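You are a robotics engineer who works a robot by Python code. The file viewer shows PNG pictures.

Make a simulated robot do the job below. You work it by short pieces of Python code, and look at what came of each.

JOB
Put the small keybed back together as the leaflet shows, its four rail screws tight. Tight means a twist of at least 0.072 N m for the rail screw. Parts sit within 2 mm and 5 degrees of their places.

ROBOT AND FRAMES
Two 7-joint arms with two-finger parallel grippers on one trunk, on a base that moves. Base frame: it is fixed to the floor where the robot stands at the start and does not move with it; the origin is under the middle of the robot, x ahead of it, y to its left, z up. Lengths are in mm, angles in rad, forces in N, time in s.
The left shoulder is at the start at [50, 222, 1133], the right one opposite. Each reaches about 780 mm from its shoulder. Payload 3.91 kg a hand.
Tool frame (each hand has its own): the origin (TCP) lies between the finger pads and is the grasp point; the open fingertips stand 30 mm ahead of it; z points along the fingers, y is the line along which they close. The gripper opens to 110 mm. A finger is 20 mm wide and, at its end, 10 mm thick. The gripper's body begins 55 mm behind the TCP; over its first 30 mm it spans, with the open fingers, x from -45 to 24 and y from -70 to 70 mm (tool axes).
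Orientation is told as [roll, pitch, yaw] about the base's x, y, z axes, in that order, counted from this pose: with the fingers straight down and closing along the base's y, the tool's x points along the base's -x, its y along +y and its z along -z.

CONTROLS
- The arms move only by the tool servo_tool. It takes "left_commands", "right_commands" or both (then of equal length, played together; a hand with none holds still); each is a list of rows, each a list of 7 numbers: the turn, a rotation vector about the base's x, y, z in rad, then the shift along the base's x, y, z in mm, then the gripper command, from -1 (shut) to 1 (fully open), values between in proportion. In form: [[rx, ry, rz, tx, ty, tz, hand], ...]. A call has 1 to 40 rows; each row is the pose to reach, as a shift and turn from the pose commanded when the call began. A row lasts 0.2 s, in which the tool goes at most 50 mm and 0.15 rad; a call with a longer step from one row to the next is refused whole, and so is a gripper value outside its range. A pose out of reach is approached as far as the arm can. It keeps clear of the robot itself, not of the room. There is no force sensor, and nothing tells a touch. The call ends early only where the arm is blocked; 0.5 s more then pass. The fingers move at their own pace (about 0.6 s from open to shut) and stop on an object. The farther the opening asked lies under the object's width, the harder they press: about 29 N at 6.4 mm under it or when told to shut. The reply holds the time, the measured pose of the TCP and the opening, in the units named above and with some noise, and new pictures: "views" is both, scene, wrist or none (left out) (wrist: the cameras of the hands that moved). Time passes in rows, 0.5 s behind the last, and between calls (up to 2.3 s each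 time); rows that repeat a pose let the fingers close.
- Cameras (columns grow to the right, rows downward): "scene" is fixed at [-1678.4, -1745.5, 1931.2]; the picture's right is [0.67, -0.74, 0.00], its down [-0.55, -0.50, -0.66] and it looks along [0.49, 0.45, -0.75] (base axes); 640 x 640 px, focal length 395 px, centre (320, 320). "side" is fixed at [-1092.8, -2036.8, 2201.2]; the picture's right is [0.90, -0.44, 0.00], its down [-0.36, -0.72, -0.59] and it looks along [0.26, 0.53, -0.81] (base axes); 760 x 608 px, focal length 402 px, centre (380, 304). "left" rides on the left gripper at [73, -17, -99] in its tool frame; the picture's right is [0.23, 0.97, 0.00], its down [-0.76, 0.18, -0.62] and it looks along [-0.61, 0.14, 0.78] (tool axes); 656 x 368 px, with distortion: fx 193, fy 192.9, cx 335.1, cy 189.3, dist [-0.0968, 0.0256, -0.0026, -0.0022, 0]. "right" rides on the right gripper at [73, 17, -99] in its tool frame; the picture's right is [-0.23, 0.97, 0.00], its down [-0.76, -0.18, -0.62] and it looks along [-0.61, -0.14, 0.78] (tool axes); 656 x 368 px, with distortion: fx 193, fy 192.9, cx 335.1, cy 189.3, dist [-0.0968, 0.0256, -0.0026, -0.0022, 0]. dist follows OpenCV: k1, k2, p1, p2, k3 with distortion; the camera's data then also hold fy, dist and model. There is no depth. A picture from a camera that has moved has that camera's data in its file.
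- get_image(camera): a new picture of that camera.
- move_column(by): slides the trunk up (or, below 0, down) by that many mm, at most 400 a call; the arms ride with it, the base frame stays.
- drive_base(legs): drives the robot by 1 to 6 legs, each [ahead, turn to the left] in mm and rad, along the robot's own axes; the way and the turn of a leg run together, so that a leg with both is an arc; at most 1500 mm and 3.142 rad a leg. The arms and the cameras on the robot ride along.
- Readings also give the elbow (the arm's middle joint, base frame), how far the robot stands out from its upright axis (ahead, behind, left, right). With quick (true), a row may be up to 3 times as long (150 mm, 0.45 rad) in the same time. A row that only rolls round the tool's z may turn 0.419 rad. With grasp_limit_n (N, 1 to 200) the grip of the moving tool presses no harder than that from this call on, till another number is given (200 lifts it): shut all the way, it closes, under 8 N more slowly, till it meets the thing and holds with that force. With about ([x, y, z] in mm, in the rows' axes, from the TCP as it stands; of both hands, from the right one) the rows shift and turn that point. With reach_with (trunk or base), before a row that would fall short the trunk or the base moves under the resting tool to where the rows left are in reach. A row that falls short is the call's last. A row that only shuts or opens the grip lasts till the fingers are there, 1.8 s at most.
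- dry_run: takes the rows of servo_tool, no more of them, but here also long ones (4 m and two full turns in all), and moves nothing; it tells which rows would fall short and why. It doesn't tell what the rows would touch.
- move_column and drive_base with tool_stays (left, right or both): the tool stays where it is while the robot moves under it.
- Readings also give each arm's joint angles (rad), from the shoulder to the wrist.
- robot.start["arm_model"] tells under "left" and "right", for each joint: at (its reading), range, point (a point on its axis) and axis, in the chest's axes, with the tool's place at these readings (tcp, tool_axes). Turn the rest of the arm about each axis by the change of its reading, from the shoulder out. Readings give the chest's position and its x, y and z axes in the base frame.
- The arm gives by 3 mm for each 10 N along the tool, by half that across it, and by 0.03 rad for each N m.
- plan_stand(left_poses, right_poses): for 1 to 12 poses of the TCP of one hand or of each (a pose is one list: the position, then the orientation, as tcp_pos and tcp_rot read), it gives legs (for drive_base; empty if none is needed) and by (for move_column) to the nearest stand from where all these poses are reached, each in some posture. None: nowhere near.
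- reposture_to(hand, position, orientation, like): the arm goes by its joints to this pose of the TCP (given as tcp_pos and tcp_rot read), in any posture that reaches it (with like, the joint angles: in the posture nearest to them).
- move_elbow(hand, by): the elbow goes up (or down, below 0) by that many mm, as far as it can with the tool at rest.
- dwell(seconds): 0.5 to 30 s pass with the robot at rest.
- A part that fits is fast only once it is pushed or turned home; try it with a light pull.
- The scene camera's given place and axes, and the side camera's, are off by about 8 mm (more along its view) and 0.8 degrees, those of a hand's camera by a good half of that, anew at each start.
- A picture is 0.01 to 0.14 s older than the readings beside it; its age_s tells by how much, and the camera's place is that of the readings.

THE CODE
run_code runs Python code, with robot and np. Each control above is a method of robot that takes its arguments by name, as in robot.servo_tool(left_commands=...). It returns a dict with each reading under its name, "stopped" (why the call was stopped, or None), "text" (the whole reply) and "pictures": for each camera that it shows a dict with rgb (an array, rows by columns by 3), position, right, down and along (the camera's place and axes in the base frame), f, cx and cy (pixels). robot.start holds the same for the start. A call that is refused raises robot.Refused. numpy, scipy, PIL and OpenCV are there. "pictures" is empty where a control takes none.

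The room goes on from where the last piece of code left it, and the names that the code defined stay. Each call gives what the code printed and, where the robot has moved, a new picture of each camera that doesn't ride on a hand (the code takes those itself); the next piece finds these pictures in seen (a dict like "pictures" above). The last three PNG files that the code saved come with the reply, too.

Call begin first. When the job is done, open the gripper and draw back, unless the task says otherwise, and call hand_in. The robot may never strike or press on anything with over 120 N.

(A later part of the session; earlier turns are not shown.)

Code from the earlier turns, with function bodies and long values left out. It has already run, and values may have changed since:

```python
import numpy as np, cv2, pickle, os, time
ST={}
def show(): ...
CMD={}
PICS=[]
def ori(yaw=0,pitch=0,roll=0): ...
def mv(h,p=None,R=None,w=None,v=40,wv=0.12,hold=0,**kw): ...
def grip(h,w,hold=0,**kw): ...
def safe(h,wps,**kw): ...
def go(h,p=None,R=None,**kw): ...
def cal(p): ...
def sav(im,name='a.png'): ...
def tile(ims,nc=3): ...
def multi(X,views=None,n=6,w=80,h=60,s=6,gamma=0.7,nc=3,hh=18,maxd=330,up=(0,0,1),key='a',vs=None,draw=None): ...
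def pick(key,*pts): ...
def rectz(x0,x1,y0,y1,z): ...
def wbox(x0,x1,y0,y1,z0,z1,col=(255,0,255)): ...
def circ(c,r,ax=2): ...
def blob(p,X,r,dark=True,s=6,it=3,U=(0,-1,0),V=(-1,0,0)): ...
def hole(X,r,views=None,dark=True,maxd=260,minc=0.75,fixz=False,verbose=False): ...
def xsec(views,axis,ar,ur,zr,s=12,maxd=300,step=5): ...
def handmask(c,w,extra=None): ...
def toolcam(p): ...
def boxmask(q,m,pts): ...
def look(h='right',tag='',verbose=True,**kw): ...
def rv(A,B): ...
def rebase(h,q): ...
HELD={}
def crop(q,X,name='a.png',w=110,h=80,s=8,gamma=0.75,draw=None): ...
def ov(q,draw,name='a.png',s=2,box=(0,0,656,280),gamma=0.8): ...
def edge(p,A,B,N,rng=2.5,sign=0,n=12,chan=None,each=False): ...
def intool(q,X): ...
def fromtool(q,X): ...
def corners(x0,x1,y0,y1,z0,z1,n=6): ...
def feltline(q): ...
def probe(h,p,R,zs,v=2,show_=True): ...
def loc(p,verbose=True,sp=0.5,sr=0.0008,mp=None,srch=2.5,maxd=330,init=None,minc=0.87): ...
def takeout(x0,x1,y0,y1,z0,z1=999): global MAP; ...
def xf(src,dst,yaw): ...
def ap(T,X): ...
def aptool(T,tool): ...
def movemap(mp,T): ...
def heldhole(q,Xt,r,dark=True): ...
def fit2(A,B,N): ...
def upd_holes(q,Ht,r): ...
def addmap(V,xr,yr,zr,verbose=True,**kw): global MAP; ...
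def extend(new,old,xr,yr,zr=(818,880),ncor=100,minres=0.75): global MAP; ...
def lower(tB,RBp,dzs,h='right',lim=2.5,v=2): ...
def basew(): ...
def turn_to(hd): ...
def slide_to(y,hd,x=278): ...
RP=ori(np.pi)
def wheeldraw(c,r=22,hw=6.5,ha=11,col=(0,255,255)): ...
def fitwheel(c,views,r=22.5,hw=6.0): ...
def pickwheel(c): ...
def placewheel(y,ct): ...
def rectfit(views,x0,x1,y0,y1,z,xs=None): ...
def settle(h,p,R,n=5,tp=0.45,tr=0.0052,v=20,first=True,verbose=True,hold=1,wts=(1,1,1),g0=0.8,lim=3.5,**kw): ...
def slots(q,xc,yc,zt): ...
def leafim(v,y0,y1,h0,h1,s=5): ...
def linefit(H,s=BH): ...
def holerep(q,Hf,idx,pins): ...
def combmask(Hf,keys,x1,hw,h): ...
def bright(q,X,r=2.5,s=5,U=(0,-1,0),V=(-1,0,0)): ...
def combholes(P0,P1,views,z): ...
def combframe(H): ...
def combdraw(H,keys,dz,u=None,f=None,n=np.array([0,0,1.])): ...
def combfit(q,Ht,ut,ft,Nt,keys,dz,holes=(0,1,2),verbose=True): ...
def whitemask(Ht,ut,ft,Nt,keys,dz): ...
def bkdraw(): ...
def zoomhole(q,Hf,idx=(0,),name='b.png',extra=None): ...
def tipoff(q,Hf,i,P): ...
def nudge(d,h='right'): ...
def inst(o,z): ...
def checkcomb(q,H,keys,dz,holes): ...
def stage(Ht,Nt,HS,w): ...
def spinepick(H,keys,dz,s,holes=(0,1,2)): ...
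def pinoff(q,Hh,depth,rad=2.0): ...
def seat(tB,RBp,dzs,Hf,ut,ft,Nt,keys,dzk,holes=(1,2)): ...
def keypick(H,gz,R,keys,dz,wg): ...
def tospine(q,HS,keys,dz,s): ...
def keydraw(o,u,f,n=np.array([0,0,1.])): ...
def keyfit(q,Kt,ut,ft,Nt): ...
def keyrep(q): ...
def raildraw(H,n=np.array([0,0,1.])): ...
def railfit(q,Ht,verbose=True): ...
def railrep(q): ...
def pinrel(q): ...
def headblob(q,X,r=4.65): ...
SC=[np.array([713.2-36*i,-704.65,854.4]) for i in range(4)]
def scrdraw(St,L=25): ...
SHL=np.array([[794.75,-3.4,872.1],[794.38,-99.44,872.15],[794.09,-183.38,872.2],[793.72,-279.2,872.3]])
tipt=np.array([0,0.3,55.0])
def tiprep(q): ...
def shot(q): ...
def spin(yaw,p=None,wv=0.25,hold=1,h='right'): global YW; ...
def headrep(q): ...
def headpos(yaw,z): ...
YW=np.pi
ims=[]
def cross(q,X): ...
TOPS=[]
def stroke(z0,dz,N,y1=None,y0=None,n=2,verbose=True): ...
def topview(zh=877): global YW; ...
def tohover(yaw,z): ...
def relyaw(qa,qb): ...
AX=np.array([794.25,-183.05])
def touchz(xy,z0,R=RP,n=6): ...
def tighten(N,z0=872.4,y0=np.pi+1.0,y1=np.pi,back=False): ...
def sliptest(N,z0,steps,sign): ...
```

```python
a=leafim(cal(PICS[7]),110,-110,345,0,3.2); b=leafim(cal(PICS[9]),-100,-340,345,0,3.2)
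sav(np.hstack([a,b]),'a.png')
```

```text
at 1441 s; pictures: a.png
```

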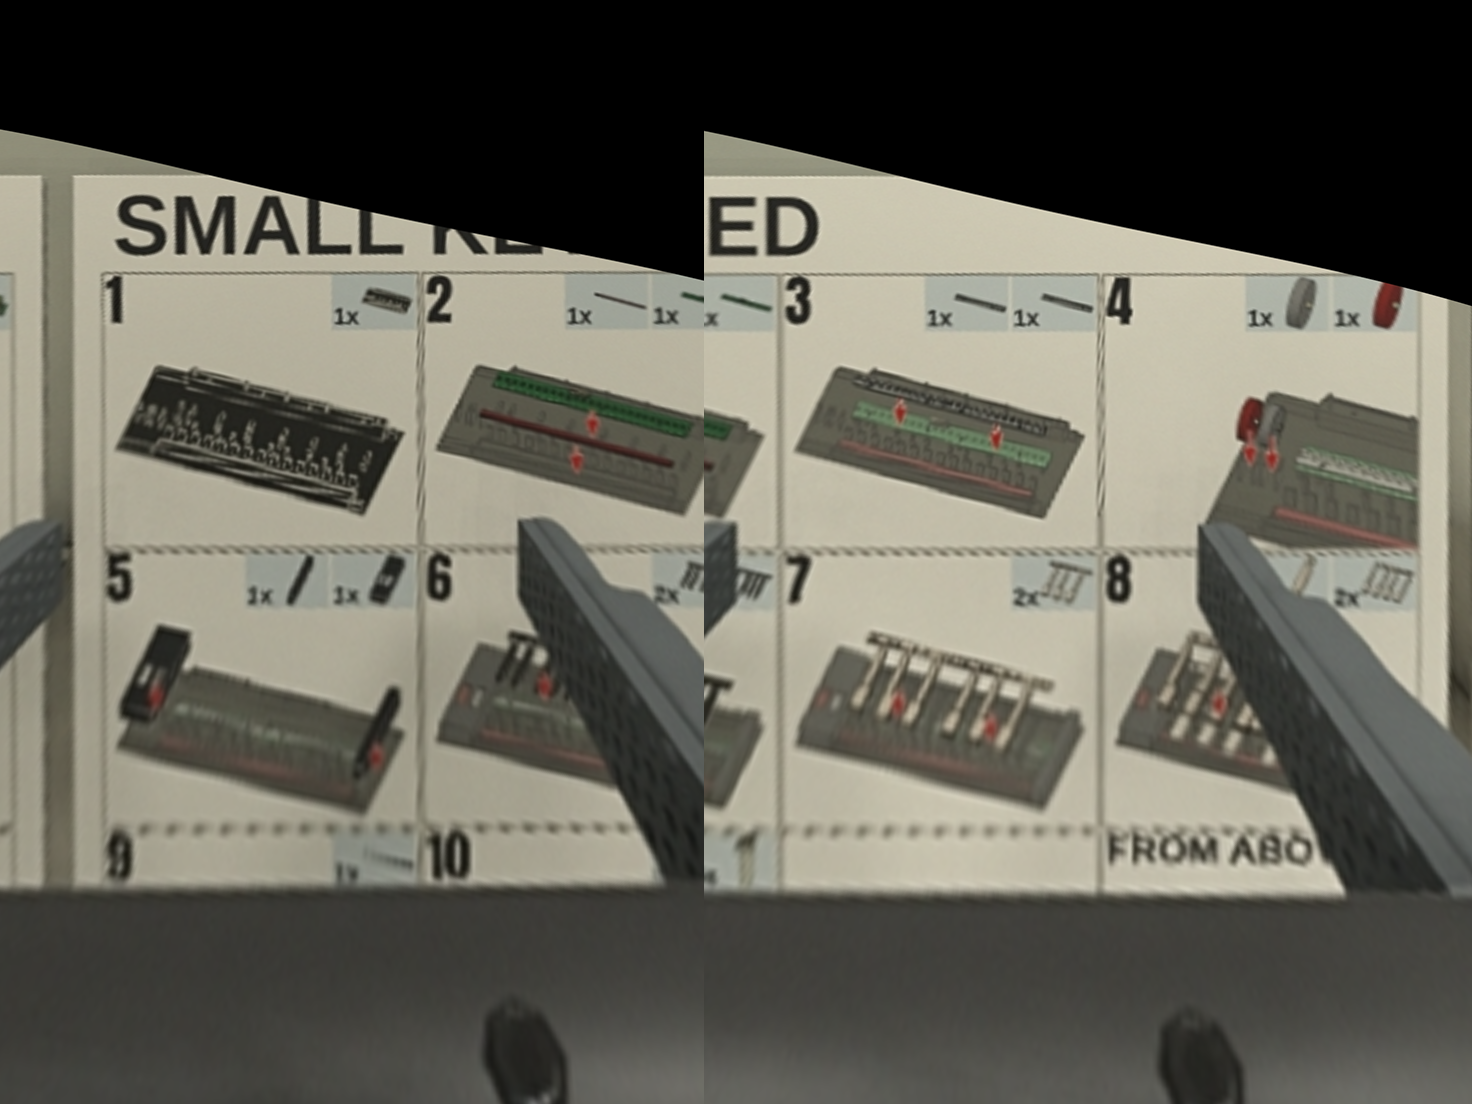

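```python
def pickscrew(i,hd=0.15):
    global YW
    p=CMD['right'][0]; safe('right',[([p[0],p[1],935],None),([760,min(p[1],-200),985],RP)],v=30,w=18); YW=np.pi
    turn_to(hd)
    S=SC[i]; g=np.array([S[0],S[1]-0.35,882.2])
    safe('right',[([g[0],g[1],915],RP)],w=12.5,v=30,hold=3); q=look(verbose=False); rebase('right',q)
    q=settle('right',g+[0,0,20],RP,n=3); Y=headblob(q,S)[1]; print('  head seen at',(Y-S).round(2))
    assert np.abs(Y-S).max()<1.6
    q=settle('right',g+[0,0,5],RP,n=3,v=4)
    for dz in (2,0.5,-0.7,-1.7,-2.7):
        mv('right',g+[0,0,dz],RP,v=2,hold=1); q=look(verbose=False); e=q['tool'][0]-g; print('  ',dz,e.round(2),q['nloc'])
        if e[2]-dz>0.9 and e[2]<0.9: break
    assert e[2]<1.0
    print('w',grip('right',0,hold=4,grasp_limit_n=25))
    takeout(S[0]-10,S[0]+10,-716,-694,852); HELD['right']=[corners(-6,6,-6,5,24,60)]
    for dz in (6,16,28,42): mv('right',g+[0,0,dz],RP,v=3,hold=0)
    q=look(); print(ST['right_width']); assert 7.3<ST['right_width']<9
    ov(toolcam(q),scrdraw(np.array([0,-0.3,30.])),'b.png',s=9,box=(280,90,390,190)); return q
def overhole(Hh,hd):
    p=CMD['right'][0]; go('right',[max(p[0],700),p[1]+10,985],RP,v=25)
    turn_to(hd); t0=Hh-RP@np.array([0,0,55.])
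    safe('right',[([780,(CMD['right'][0][1]+t0[1])/2,985],RP),(t0+[0,0,25],RP)],v=30,hold=1); q=look(); rebase('right',q)
    q=settle('right',t0+[0,0,16],RP,n=3); r=blob(q,Hh,2.83); print(r[1:],ST['right_width']); show()
    ov(q,[(circ(r[3],2.83),(255,0,255)),(circ(fromtool(q,[0,0,55.]),2.5),(0,255,0))],'a.png',s=9,box=(280,90,390,190)); return r[3]
pickscrew(1)
Hh=overhole(SHL[1],1.1)
```

```text
settle 1072 it 1 n 2 err [0.21 0.4  0.4 ] [-2.5 -1.7  3.2]
  head seen at [0.48 0.12 0.  ]
 settle 1075 it 2 n 2 err [ 0.36  0.11 -0.13] [-0.  -0.5  4.9]
   2 [-0.14 -0.18  1.35] 0
   0.5 [-0.38 -0.45  0.54] 0
   -0.7 [-0.2   0.15  0.4 ] 0
w 8.2
loc 1079 n 2 / 5 d [-0.51 -0.12 -0.23] sd [0.19 0.26 0.26] tool [ 676.94 -705.48  924.25] -cmd [-0.26 -0.48  0.05] [-0.5  0.5  4.5]
8.2
loc 1080 n 20 / 40 d [-0.62 -0.04 -0.18] sd [0.1  0.11 0.11] tool [794.8  -98.63 953.51] -cmd [0.42 0.81 1.36] [-0.1 -2.3  1.2]
 settle 1083 it 2 n 21 err [ 0.09 -0.26  0.44] [-0.7 -1.3  1.3]
(np.float64(2.7679698959606904), 0.04794964576533478, array([794.31 , -99.311, 872.15 ])) 8.2
left W pos [  12.9  103.8 1426.3] rpy [ 0.005  0.998 -1.36 ] w 109.8 q [2.793, 1.18, -1.695, 1.663, -1.965, 1.988, 0.75] elb [-116. -103. 1295.]
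right W pos [ 795.  -100.   942.4] rpy [-0.001  0.002 -3.14 ] w 8.2 q [1.192, 0.763, -1.065, 1.302, -1.901, 1.719, 1.525] elb [ 763. -387. 1096.]
t 1468.0 base [86.3, -495.3, 0.681] chestW [ 272.9 -423.3 1172. ] out [592.0, 293.0, 551.0, 485.0] trunk [-414.0, 68.0]
at 1468 s; pictures: scene, side, b.png, a.png
```

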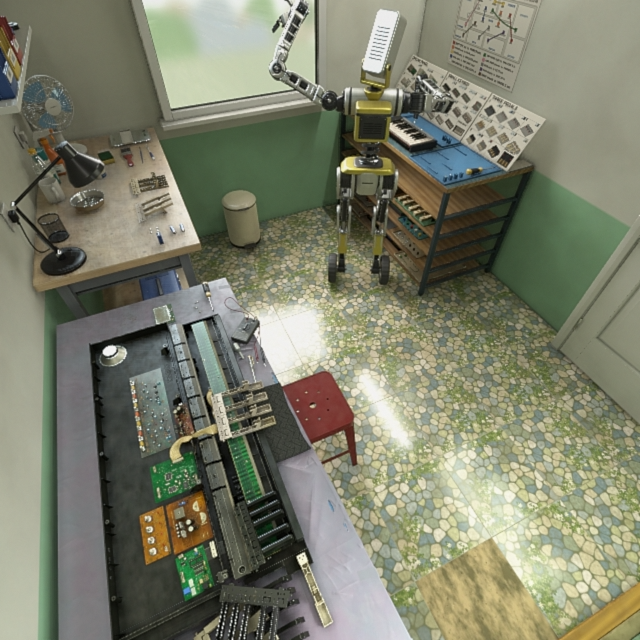

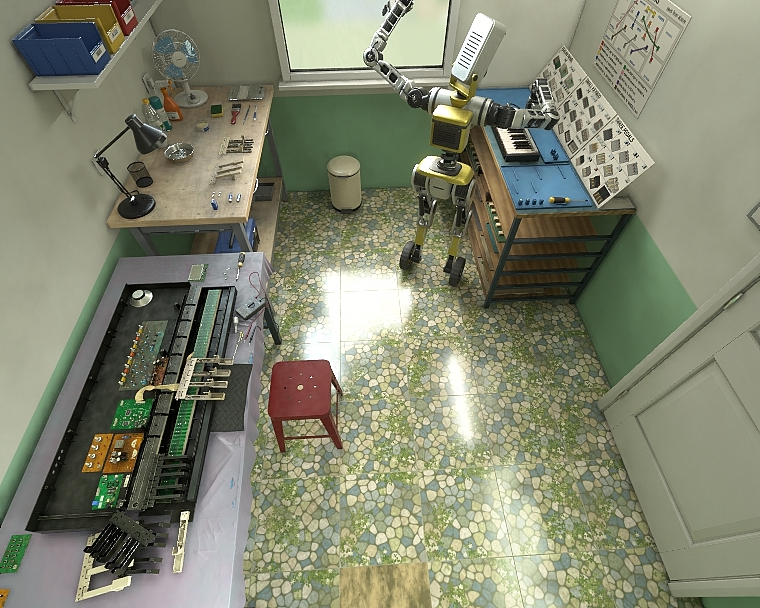

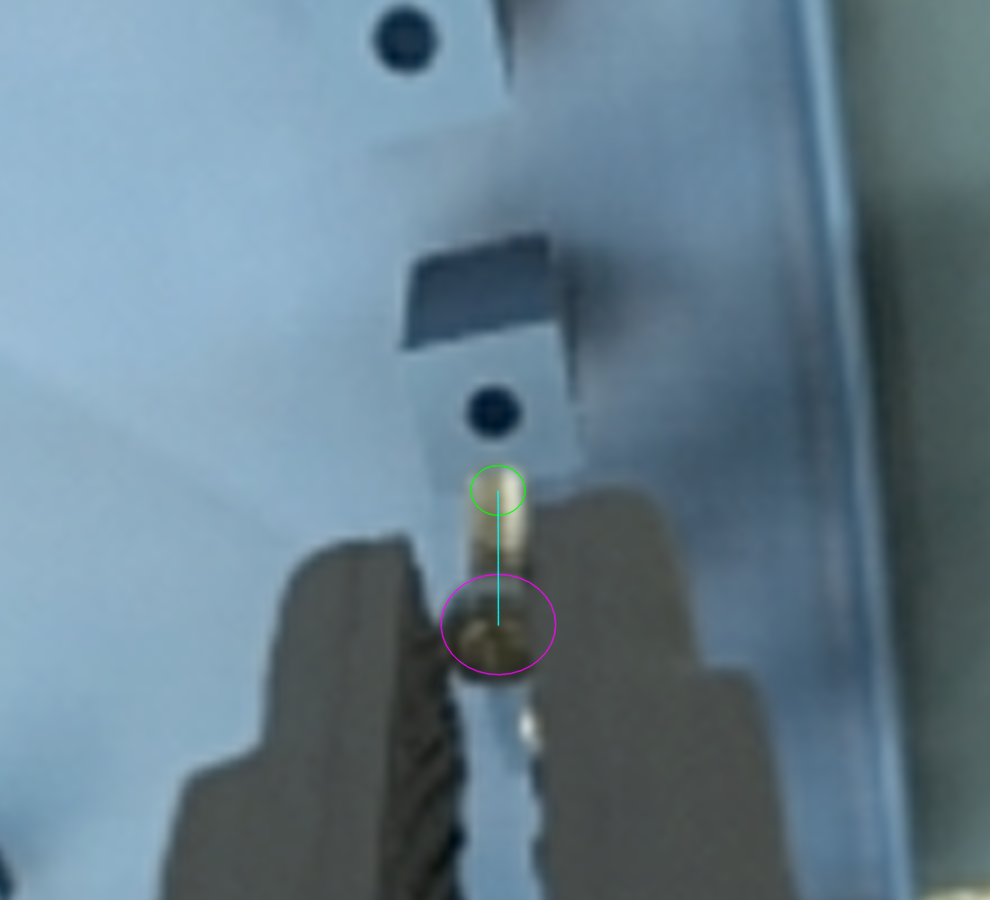

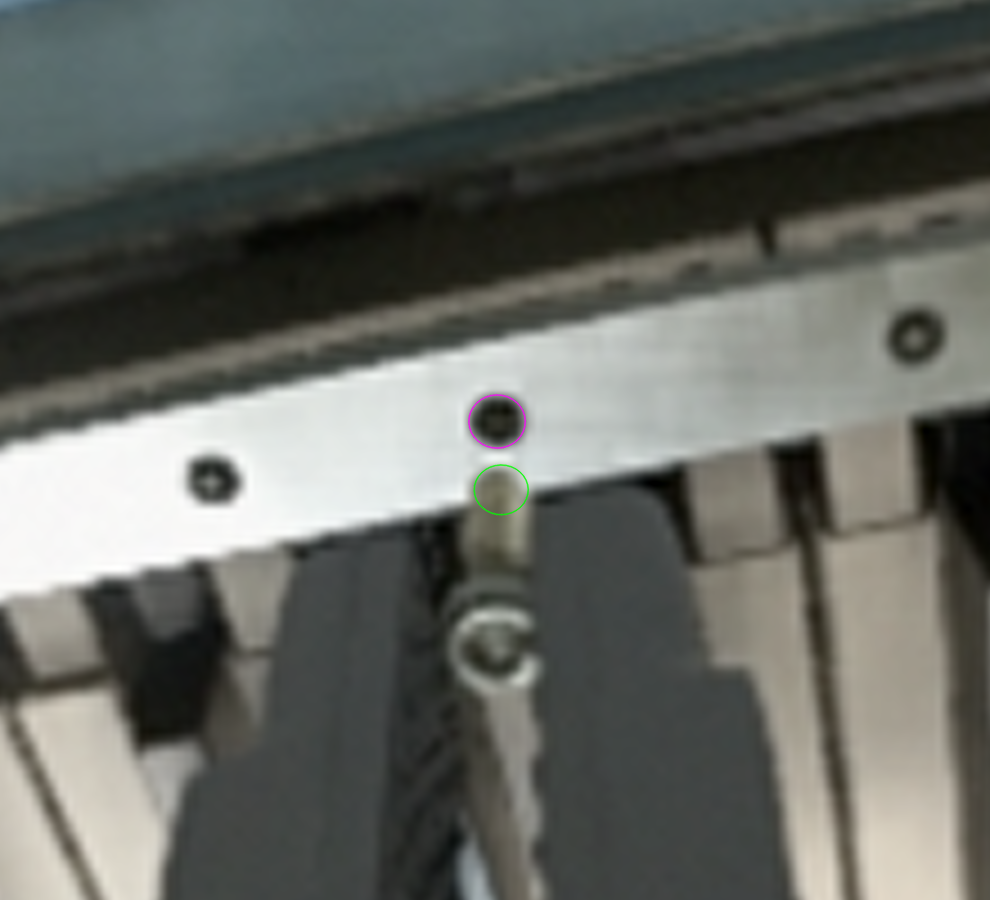

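```python
def insert(Hh_,tip):
    global tipt,Hh,ims
    tipt=np.array(tip); Hh=np.array(Hh_); t0=Hh-RP@tipt; ims=[]
    q=settle('right',t0+[0,0,2.5],RP,n=7,v=3,tp=0.3,g0=0.7); tiprep(q); shot(q)
    for dz in (0.5,-1,-3,-5,-7,-9,-11,-13,-15,-17,-19,-20.5,-22):
        mv('right',t0+[0,0,dz],RP,v=1.5,hold=1); q=look(verbose=False); e=tiprep(q)
        if dz in(0.5,-1,-3,-11): shot(q)
        if e[2]-dz>1.6: break
    shot(q); sav(tile(ims,3) if len(ims)>3 else np.hstack(ims),'a.png'); return t0,e,dz
t0,e,dz=insert(Hh,[-0.2,-0.2,55.])
```

```text
settle 1089 it 5 n 11 err [-0.05  0.07  0.29] [-0.1 -1.8  0.4]
    tip-hole [0.05 0.07 2.79] n 11 w 8.2
    tip-hole [0.01 0.15 0.09] n 11 w 8.2
    tip-hole [-0.07  0.05 -1.08] n 11 w 8.2
    tip-hole [ 0.07 -0.03 -2.64] n 12 w 8.2
    tip-hole [-0.57  0.19 -4.65] n 13 w 8.2
    tip-hole [-0.12  0.09 -6.92] n 13 w 8.2
    tip-hole [-0.15  0.13 -9.25] n 9 w 8.2
    tip-hole [ -0.12   0.19 -11.39] n 10 w 8.2
    tip-hole [ -0.08   0.08 -12.59] n 11 w 8.2
    tip-hole [ -1.06   0.54 -14.88] n 9 w 8.2
    tip-hole [ -0.03   0.41 -16.93] n 10 w 8.2
    tip-hole [  0.08   0.62 -19.4 ] n 6 w 8.2
    tip-hole [ -0.45  -0.28 -20.41] n 8 w 8.2
    tip-hole [ -0.49   0.11 -22.64] n 8 w 8.2
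at 1482 s; pictures: scene, side, a.png
```

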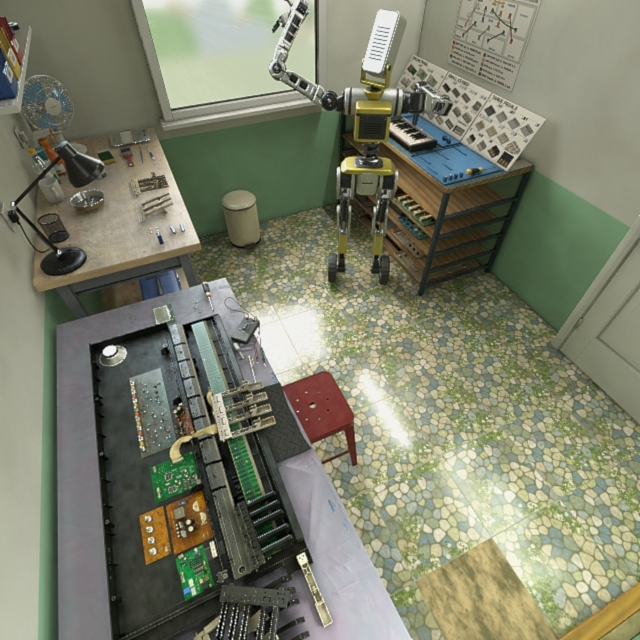

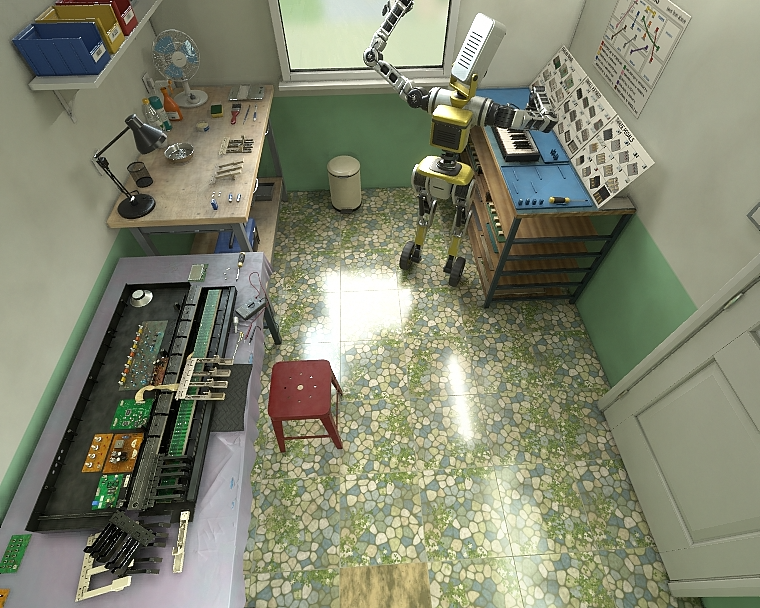

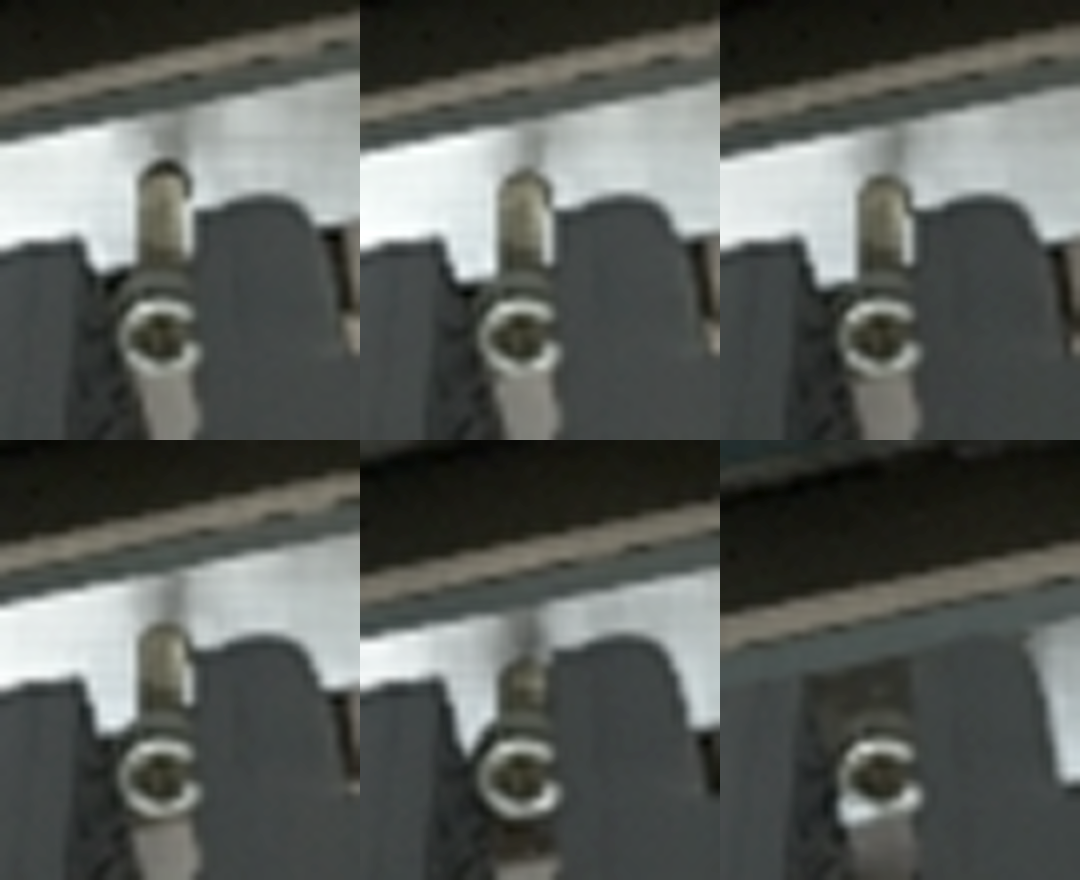

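```python
def start(t0):
    global YW
    YW=np.pi
    mv('right',t0+[0,0,-23.3],RP,v=1,hold=1); q=look(verbose=False); headrep(q)
    spin(YW-1.15,wv=0.15); q=look(verbose=False); headrep(q)
    grip('right',16,hold=2); HELD['right']=None
def yawlims():
    q7=ST['right_joint angles'][6]; mid=YW+q7; return mid+2.72,mid-2.72
AX=np.array([794.4,-99.2]); TOPS=[]
start(t0); YHI,YLO=yawlims(); print(YHI-1.5*np.pi,YLO-1.5*np.pi)
topview(878.2)
for z0,dz in ((874.5,0.7),(873.8,0.7),(873.1,0.5),(872.6,0.1)):
    qa,qb=stroke(z0,dz,12,n=1); topview(z0+3)
sav(np.hstack(TOPS),'a.png')
```

```text
head-axis [-0.35  0.09] under-head z 874.57 cmd z 873.85 n 8 w 8.2 q7 1.51 yaw err 0.8
    head-axis [-0.42  0.3 ] under-head z 874.21 cmd z 873.85 n 6 w 8.2 q7 2.644 yaw err 1.6
2.643203673205104 -2.796796326794897
  cross [ 30.95  25.25 794.25 -99.2 ] n 24
    head-axis [ 0.22 -0.06] under-head z 874.42 cmd z 874.50 n 5 w 16.2 q7 -2.67 yaw err 0.4
    head-axis [-0.04  0.27] under-head z 874.43 cmd z 874.50 n 6 w 7.9 q7 -2.67 yaw err 0.8
    head-axis [-0.57  0.36] under-head z 873.61 cmd z 873.80 n 4 w 8.0 q7 2.717 yaw err -1.2
    head-axis [ 0.54 -0.06] under-head z 874.02 cmd z 873.80 n 7 w 16.0 q7 2.721 yaw err -2.0
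  cross [ 24.32  74.98 794.25 -99.35] n 23
    head-axis [0.57 0.13] under-head z 874.34 cmd z 873.80 n 5 w 16.0 q7 -2.67 yaw err 1.8
    head-axis [0.15 0.36] under-head z 874.30 cmd z 873.80 n 8 w 8.3 q7 -2.67 yaw err 1.9
    head-axis [-0.65  0.63] under-head z 873.20 cmd z 873.10 n 7 w 8.3 q7 2.724 yaw err -1.6
    head-axis [-0.54 -0.73] under-head z 872.00 cmd z 873.10 n 7 w 16.1 q7 2.723 yaw err -5.1
  cross [ 29.67  38.07 794.25 -99.2 ] n 20
    head-axis [-0.35  0.18] under-head z 873.22 cmd z 873.10 n 4 w 16.1 q7 -2.672 yaw err 4.0
    head-axis [-0.14  0.06] under-head z 873.16 cmd z 873.10 n 5 w 7.8 q7 -2.67 yaw err 4.1
    head-axis [-0.56  0.21] under-head z 872.36 cmd z 872.60 n 5 w 8.1 q7 2.717 yaw err -4.0
    head-axis [-0.15  0.22] under-head z 871.99 cmd z 872.60 n 5 w 15.9 q7 2.712 yaw err 1.9
  cross [ 25.97   3.38 794.25 -99.2 ] n 23
    head-axis [-0.1   0.11] under-head z 871.91 cmd z 872.60 n 5 w 15.9 q7 -2.676 yaw err 3.0
    head-axis [-0.08 -0.36] under-head z 873.80 cmd z 872.60 n 5 w 7.8 q7 -2.677 yaw err 3.8
    head-axis [-0.39  0.16] under-head z 872.95 cmd z 872.50 n 6 w 7.7 q7 2.714 yaw err -1.8
    head-axis [ 0.69 -0.29] under-head z 871.42 cmd z 872.50 n 6 w 15.9 q7 2.719 yaw err -2.5
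  cross [ 27.67  46.31 794.25 -99.2 ] n 20
at 1573 s; pictures: scene, side, a.png
```

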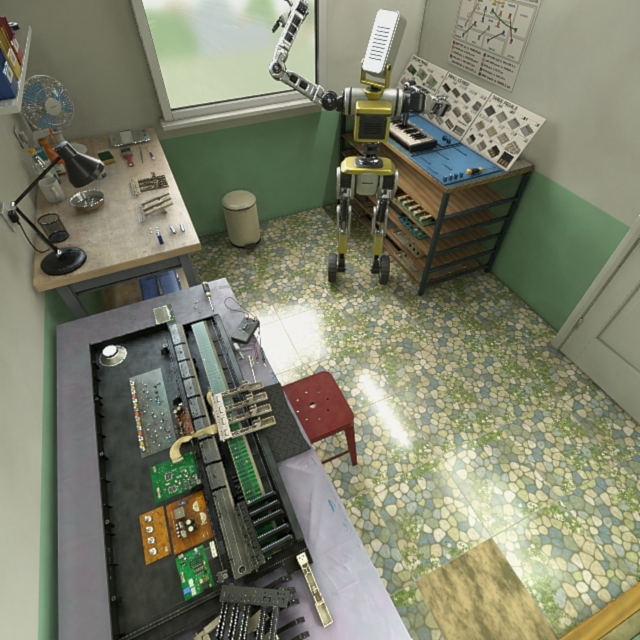

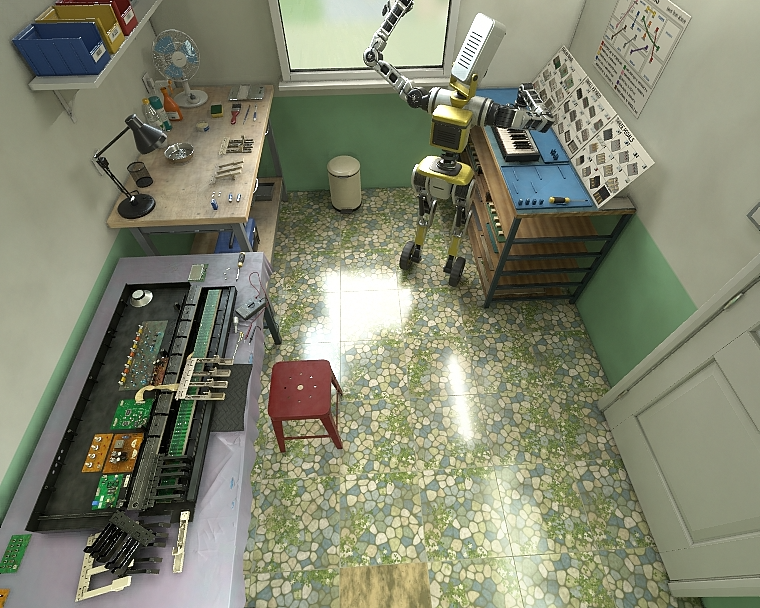

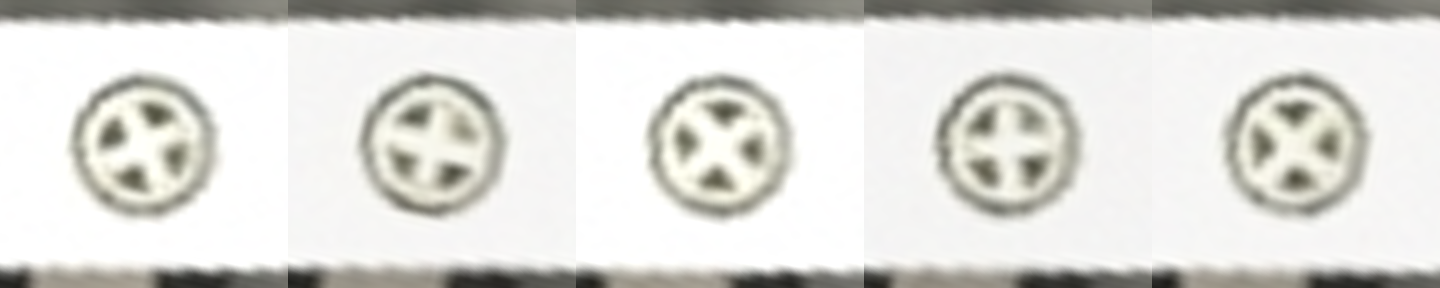

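```python
def short(N,ang=1.0,z0=872.3):
    y0=np.pi+ang
    mv('right',[AX[0],AX[1],916],None,v=25,w=16); tohover(y0,884)
    q=look(verbose=False); rebase('right',q)
    q=settle('right',headpos(y0,z0+5),ori(y0),n=2,v=4,verbose=False)
    q=settle('right',headpos(y0,z0),ori(y0),n=3,v=3,verbose=False)
    grip('right',0,hold=4,grasp_limit_n=N); q=look(verbose=False); za=q['tool'][0][2]-30; wa=ST['right_width']
    spin(np.pi,headpos(np.pi,z0),wv=0.1,hold=2); q=look(verbose=False)
    print('N',N,'tips z %.2f -> %.2f'%(za,q['tool'][0][2]-30),'w',wa,ST['right_width'],end='')
    grip('right',16,hold=2)
    return topview(875.6)[1][1]
TOPS=[]
for N in (12,12,12): short(N)
sav(np.hstack(TOPS),'a.png')
```

```text
N 12 tips z 871.61 -> 871.96 w 7.9 7.9  cross [ 25.51   3.59 794.4  -99.2 ] n 22
N 12 tips z 872.67 -> 872.80 w 7.9 8.1  cross [ 26.12   3.09 794.4  -99.2 ] n 22
N 12 tips z 872.68 -> 872.75 w 7.7 7.7  cross [ 26.38  77.28 794.4  -99.2 ] n 24
at 1612 s; pictures: scene, side, a.png
```

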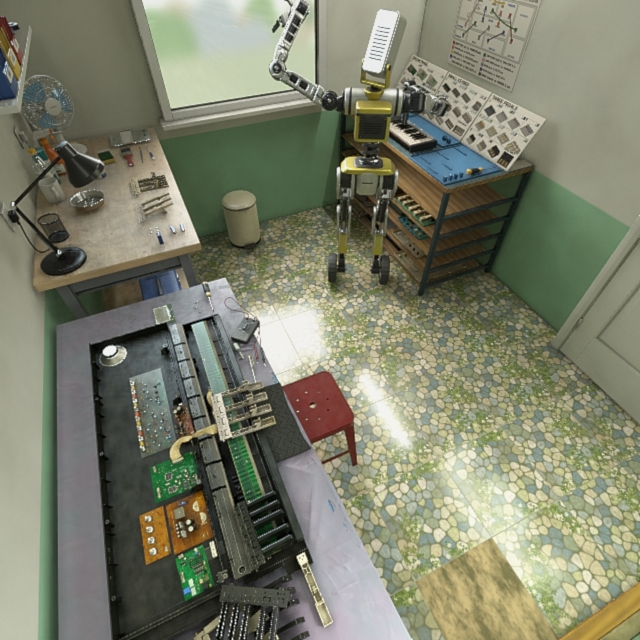

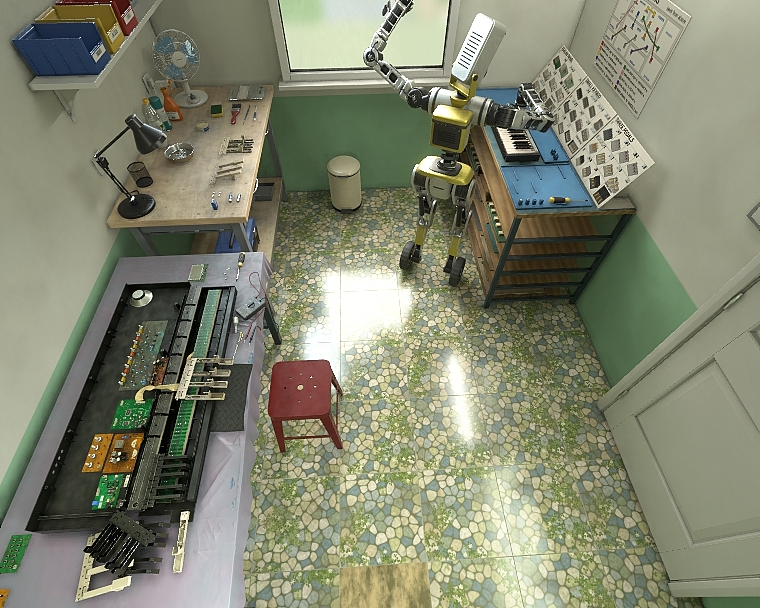

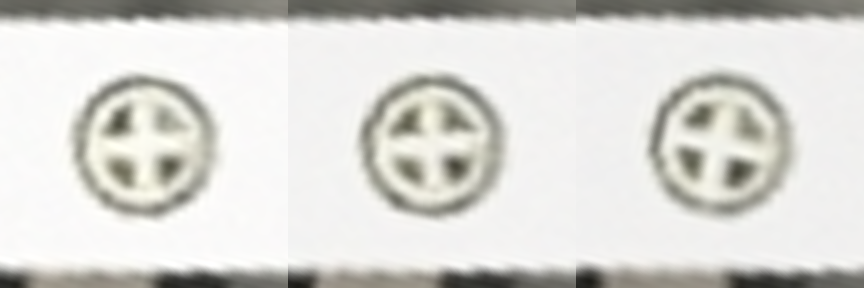

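```python
import inspect
TOPS=[]
cs=[]
for k in range(3):
    cs.append(short(22))
print(cs)
sav(np.hstack(TOPS),'a.png')
```

```text
N 22 tips z 872.58 -> 872.70 w 7.5 7.6  cross [ 23.64  57.45 794.25 -99.35] n 19
N 22 tips z 872.38 -> 872.79 w 8.0 7.6  cross [ 26.5   57.43 794.4  -99.2 ] n 24
N 22 tips z 873.31 -> 872.98 w 7.8 7.8  cross [ 25.1   56.03 794.4  -99.2 ] n 22
[np.float64(57.45), np.float64(57.43), np.float64(56.03)]
at 1649 s; pictures: scene, side, a.png
```

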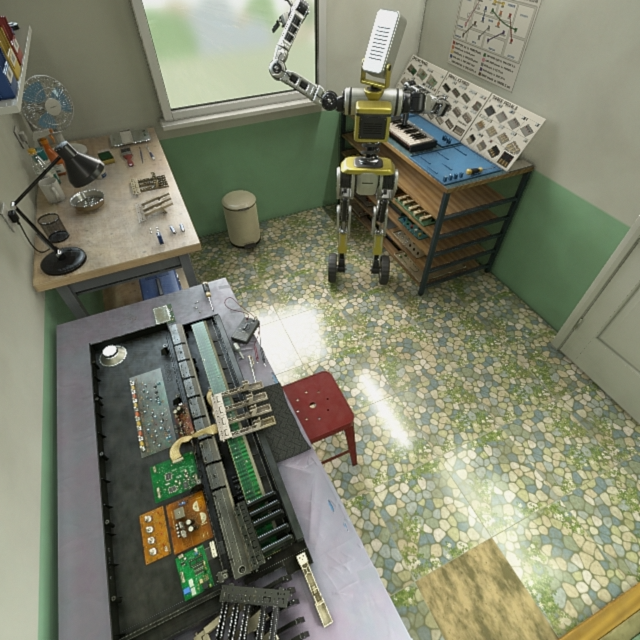

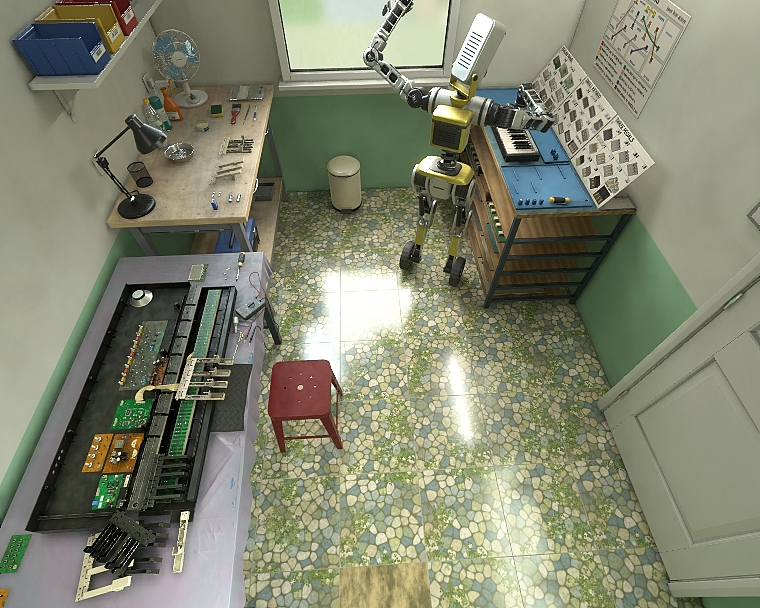

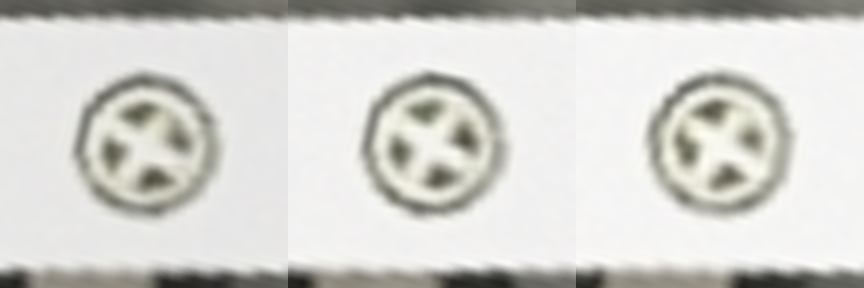

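```python
q=pickscrew(2,hd=0.1)
```

```text
settle 1203 it 2 n 2 err [ 0.52 -0.31 -0.49] [-0.4 -2.3 -1.4]
  head seen at [ 0.11 -0.39  0.  ]
 settle 1206 it 2 n 2 err [ 0.25 -0.31 -0.45] [ 0.3 -2.4 -1.6]
   2 [ 0.67 -0.41  1.84] 1
   0.5 [ 0.49 -0.39  0.1 ] 2
   -0.7 [1.12 0.35 0.79] 0
w 8.1
loc 1210 n 1 / 3 d [ 0.36 -0.09 -0.25] sd [0.33 0.35 0.44] tool [ 641.63 -705.05  925.12] -cmd [ 0.43 -0.05  0.92] [ 2.1  4.8 -0.3]
8.1
at 1668 s; pictures: scene, side, b.png
```

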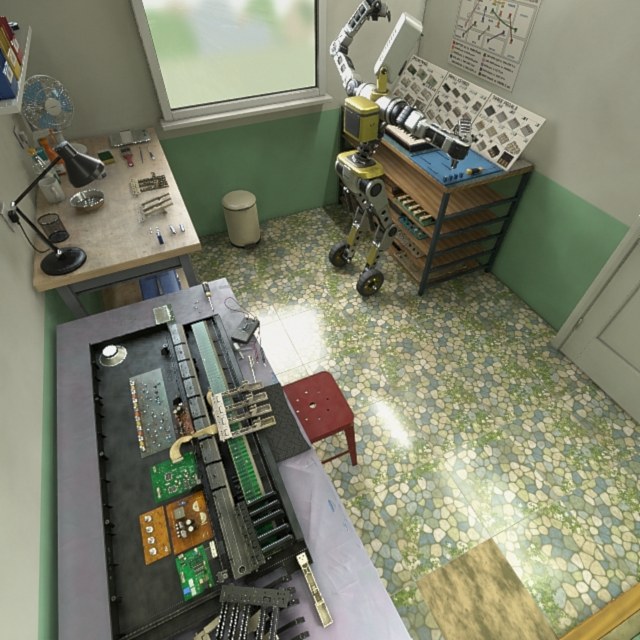

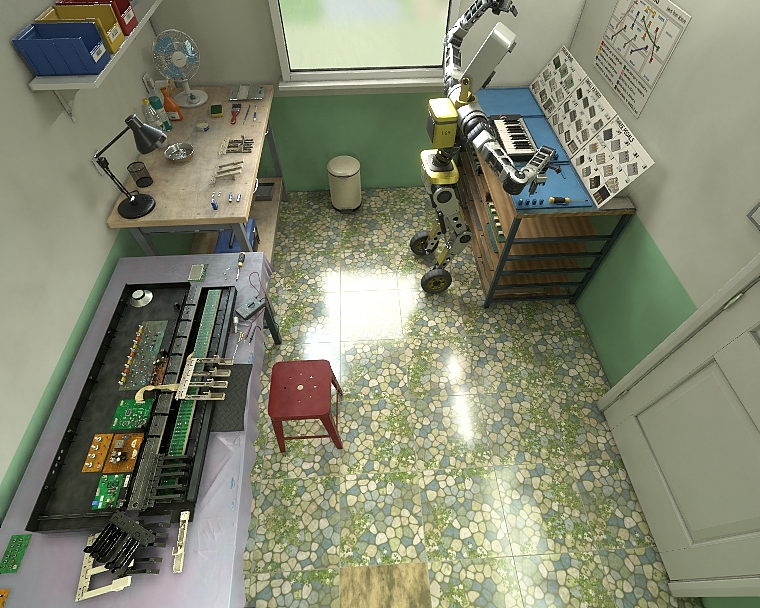

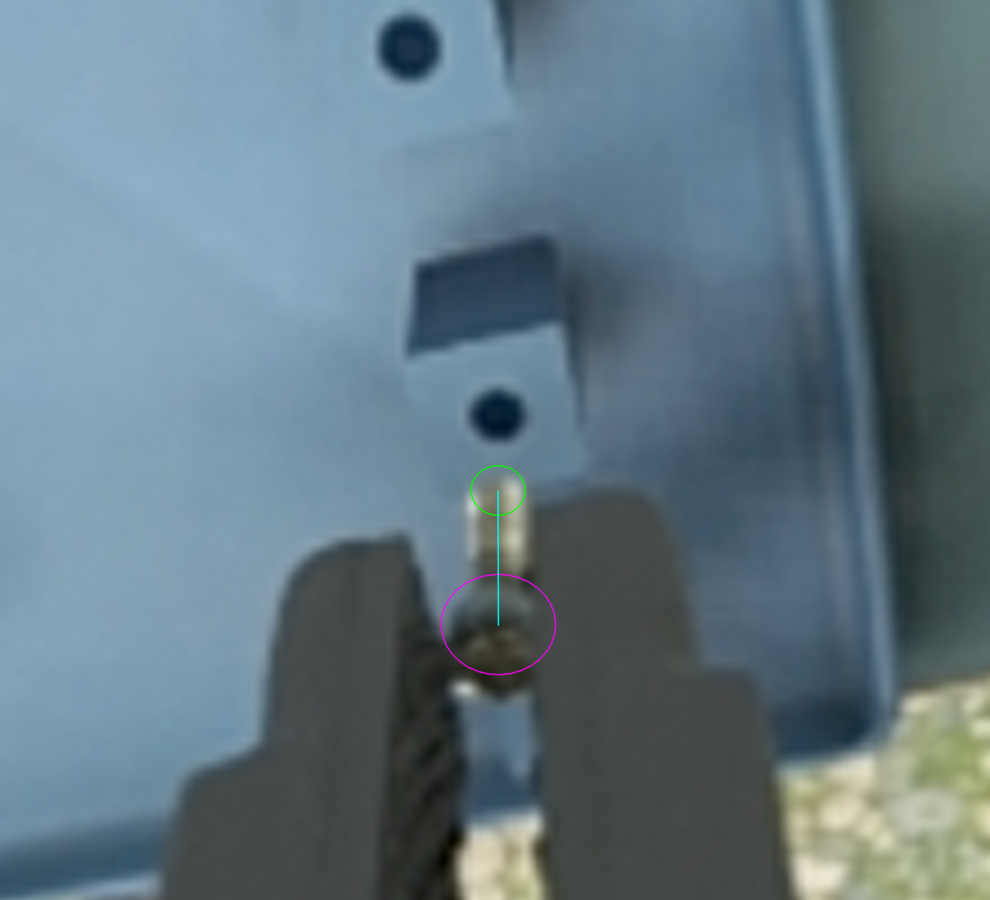

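```python
Hh=overhole(SHL[3],0.8); print(Hh, ST['right_joint angles'])
```

```text
loc 1211 n 12 / 20 d [ 0.45 -0.11 -0.07] sd [0.11 0.12 0.15] tool [ 792.93 -279.31  953.23] -cmd [-0.79 -0.11  0.93] [ 5.5 -1.9 -0.6]
 settle 1214 it 2 n 11 err [-0.5  -0.15  0.1 ] [-4.   2.  -0.8]
(np.float64(2.7393162089401275), 0.05363313136684167, array([ 793.683, -279.082,  872.3  ])) 8.1
left W pos [ 168.2  156.  1426.1] rpy [ 0.007  0.998 -1.64 ] w 109.8 q [2.789, 1.183, -1.691, 1.669, -1.967, 1.988, 0.75] elb [ -11.  -10. 1295.]
right W pos [ 793.2 -280.   943.3] rpy [ 0.005 -0.001  3.14 ] w 8.1 q [1.107, 0.885, -1.059, 1.677, -1.845, 1.74, 1.496] elb [ 753. -563. 1091.]
t 1675.8 base [83.9, -495.8, 0.403] chestW [ 272.2 -422.7 1172.3] out [526.0, 293.0, 552.0, 514.0] trunk [-414.0, 68.0]
[ 793.683 -279.082  872.3  ] [1.107, 0.885, -1.059, 1.677, -1.845, 1.74, 1.496]
at 1676 s; pictures: scene, side, a.png
```

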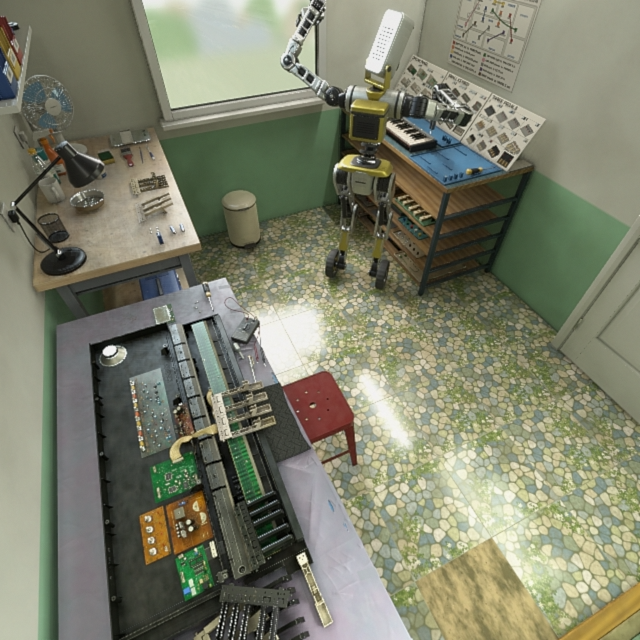

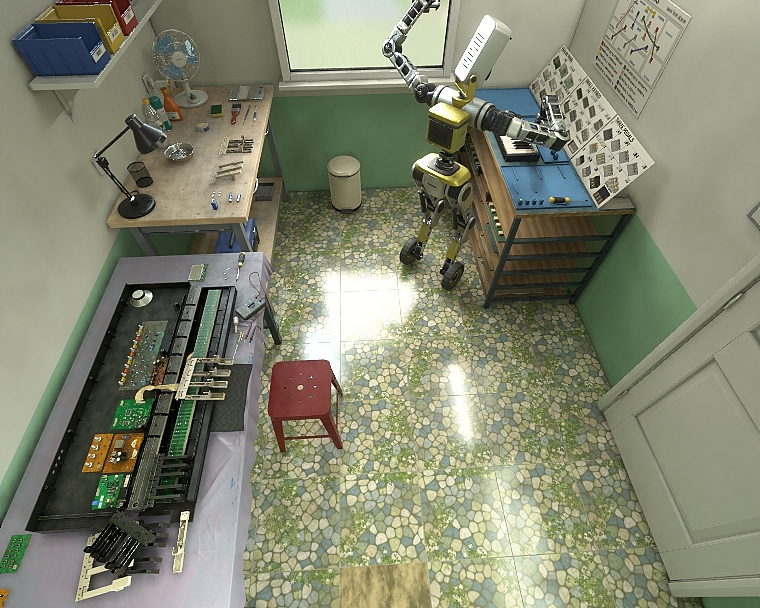

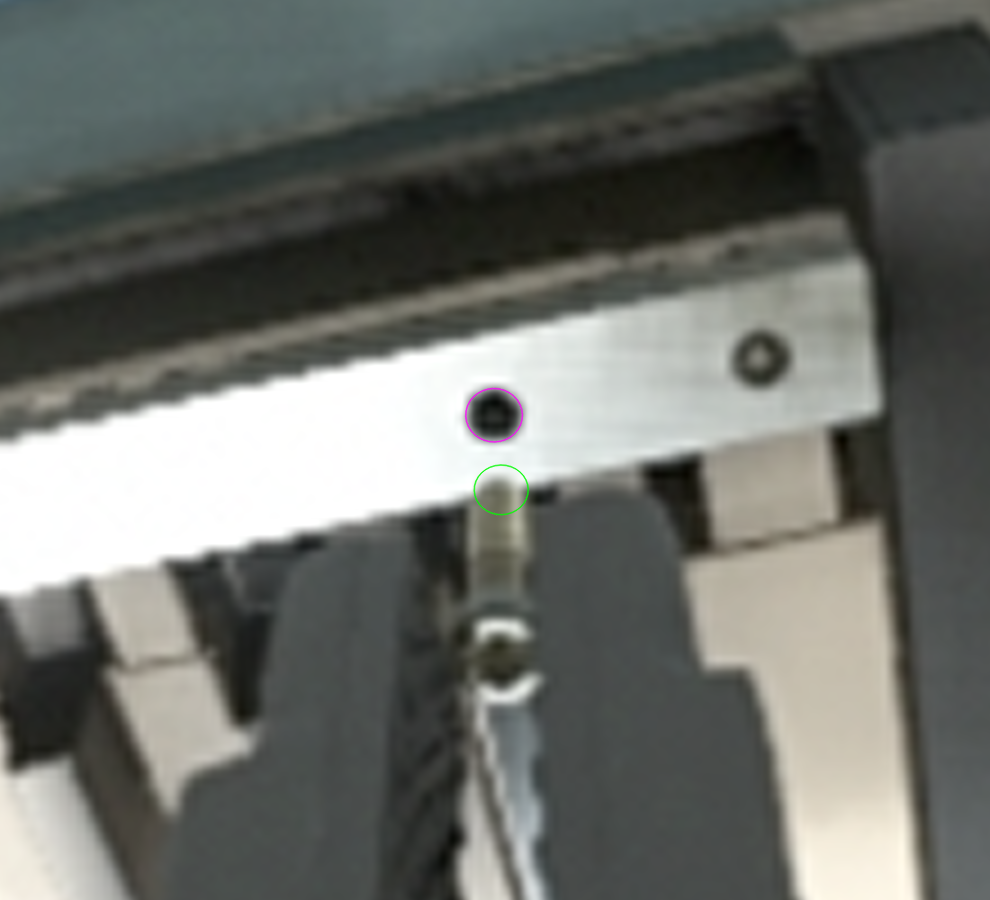

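```python
t0,e,dz=insert(Hh,[-0.3,-0.3,55.]); print(t0,e,dz)
```

```text
settle 1221 it 6 n 9 err [-0.43  0.34  0.41] [-4.3  1.7 -1.4]
    tip-hole [-0.52  0.11  2.91] n 9 w 8.1
    tip-hole [0.16 1.05 0.92] n 11 w 8.1
    tip-hole [ 0.9   0.85 -1.42] n 9 w 8.1
    tip-hole [ 0.08  0.51 -2.84] n 10 w 8.1
    tip-hole [ 0.32  0.4  -4.53] n 12 w 8.1
    tip-hole [ 0.18  0.53 -7.48] n 9 w 8.1
    tip-hole [ 0.2   0.37 -9.49] n 10 w 8.1
    tip-hole [  0.24   0.26 -11.16] n 11 w 8.1
    tip-hole [  0.21   0.28 -12.69] n 11 w 8.1
    tip-hole [  0.26   0.36 -14.89] n 10 w 8.1
    tip-hole [  0.35   0.27 -17.1 ] n 9 w 8.1
    tip-hole [  0.36   0.41 -18.53] n 10 w 8.1
    tip-hole [  0.57   0.29 -20.47] n 10 w 8.2
    tip-hole [  0.68   0.07 -22.25] n 9 w 8.1
[ 793.983 -279.382  927.3  ] [  0.677   0.074 -22.246] -22
at 1689 s; pictures: scene, side, a.png
```

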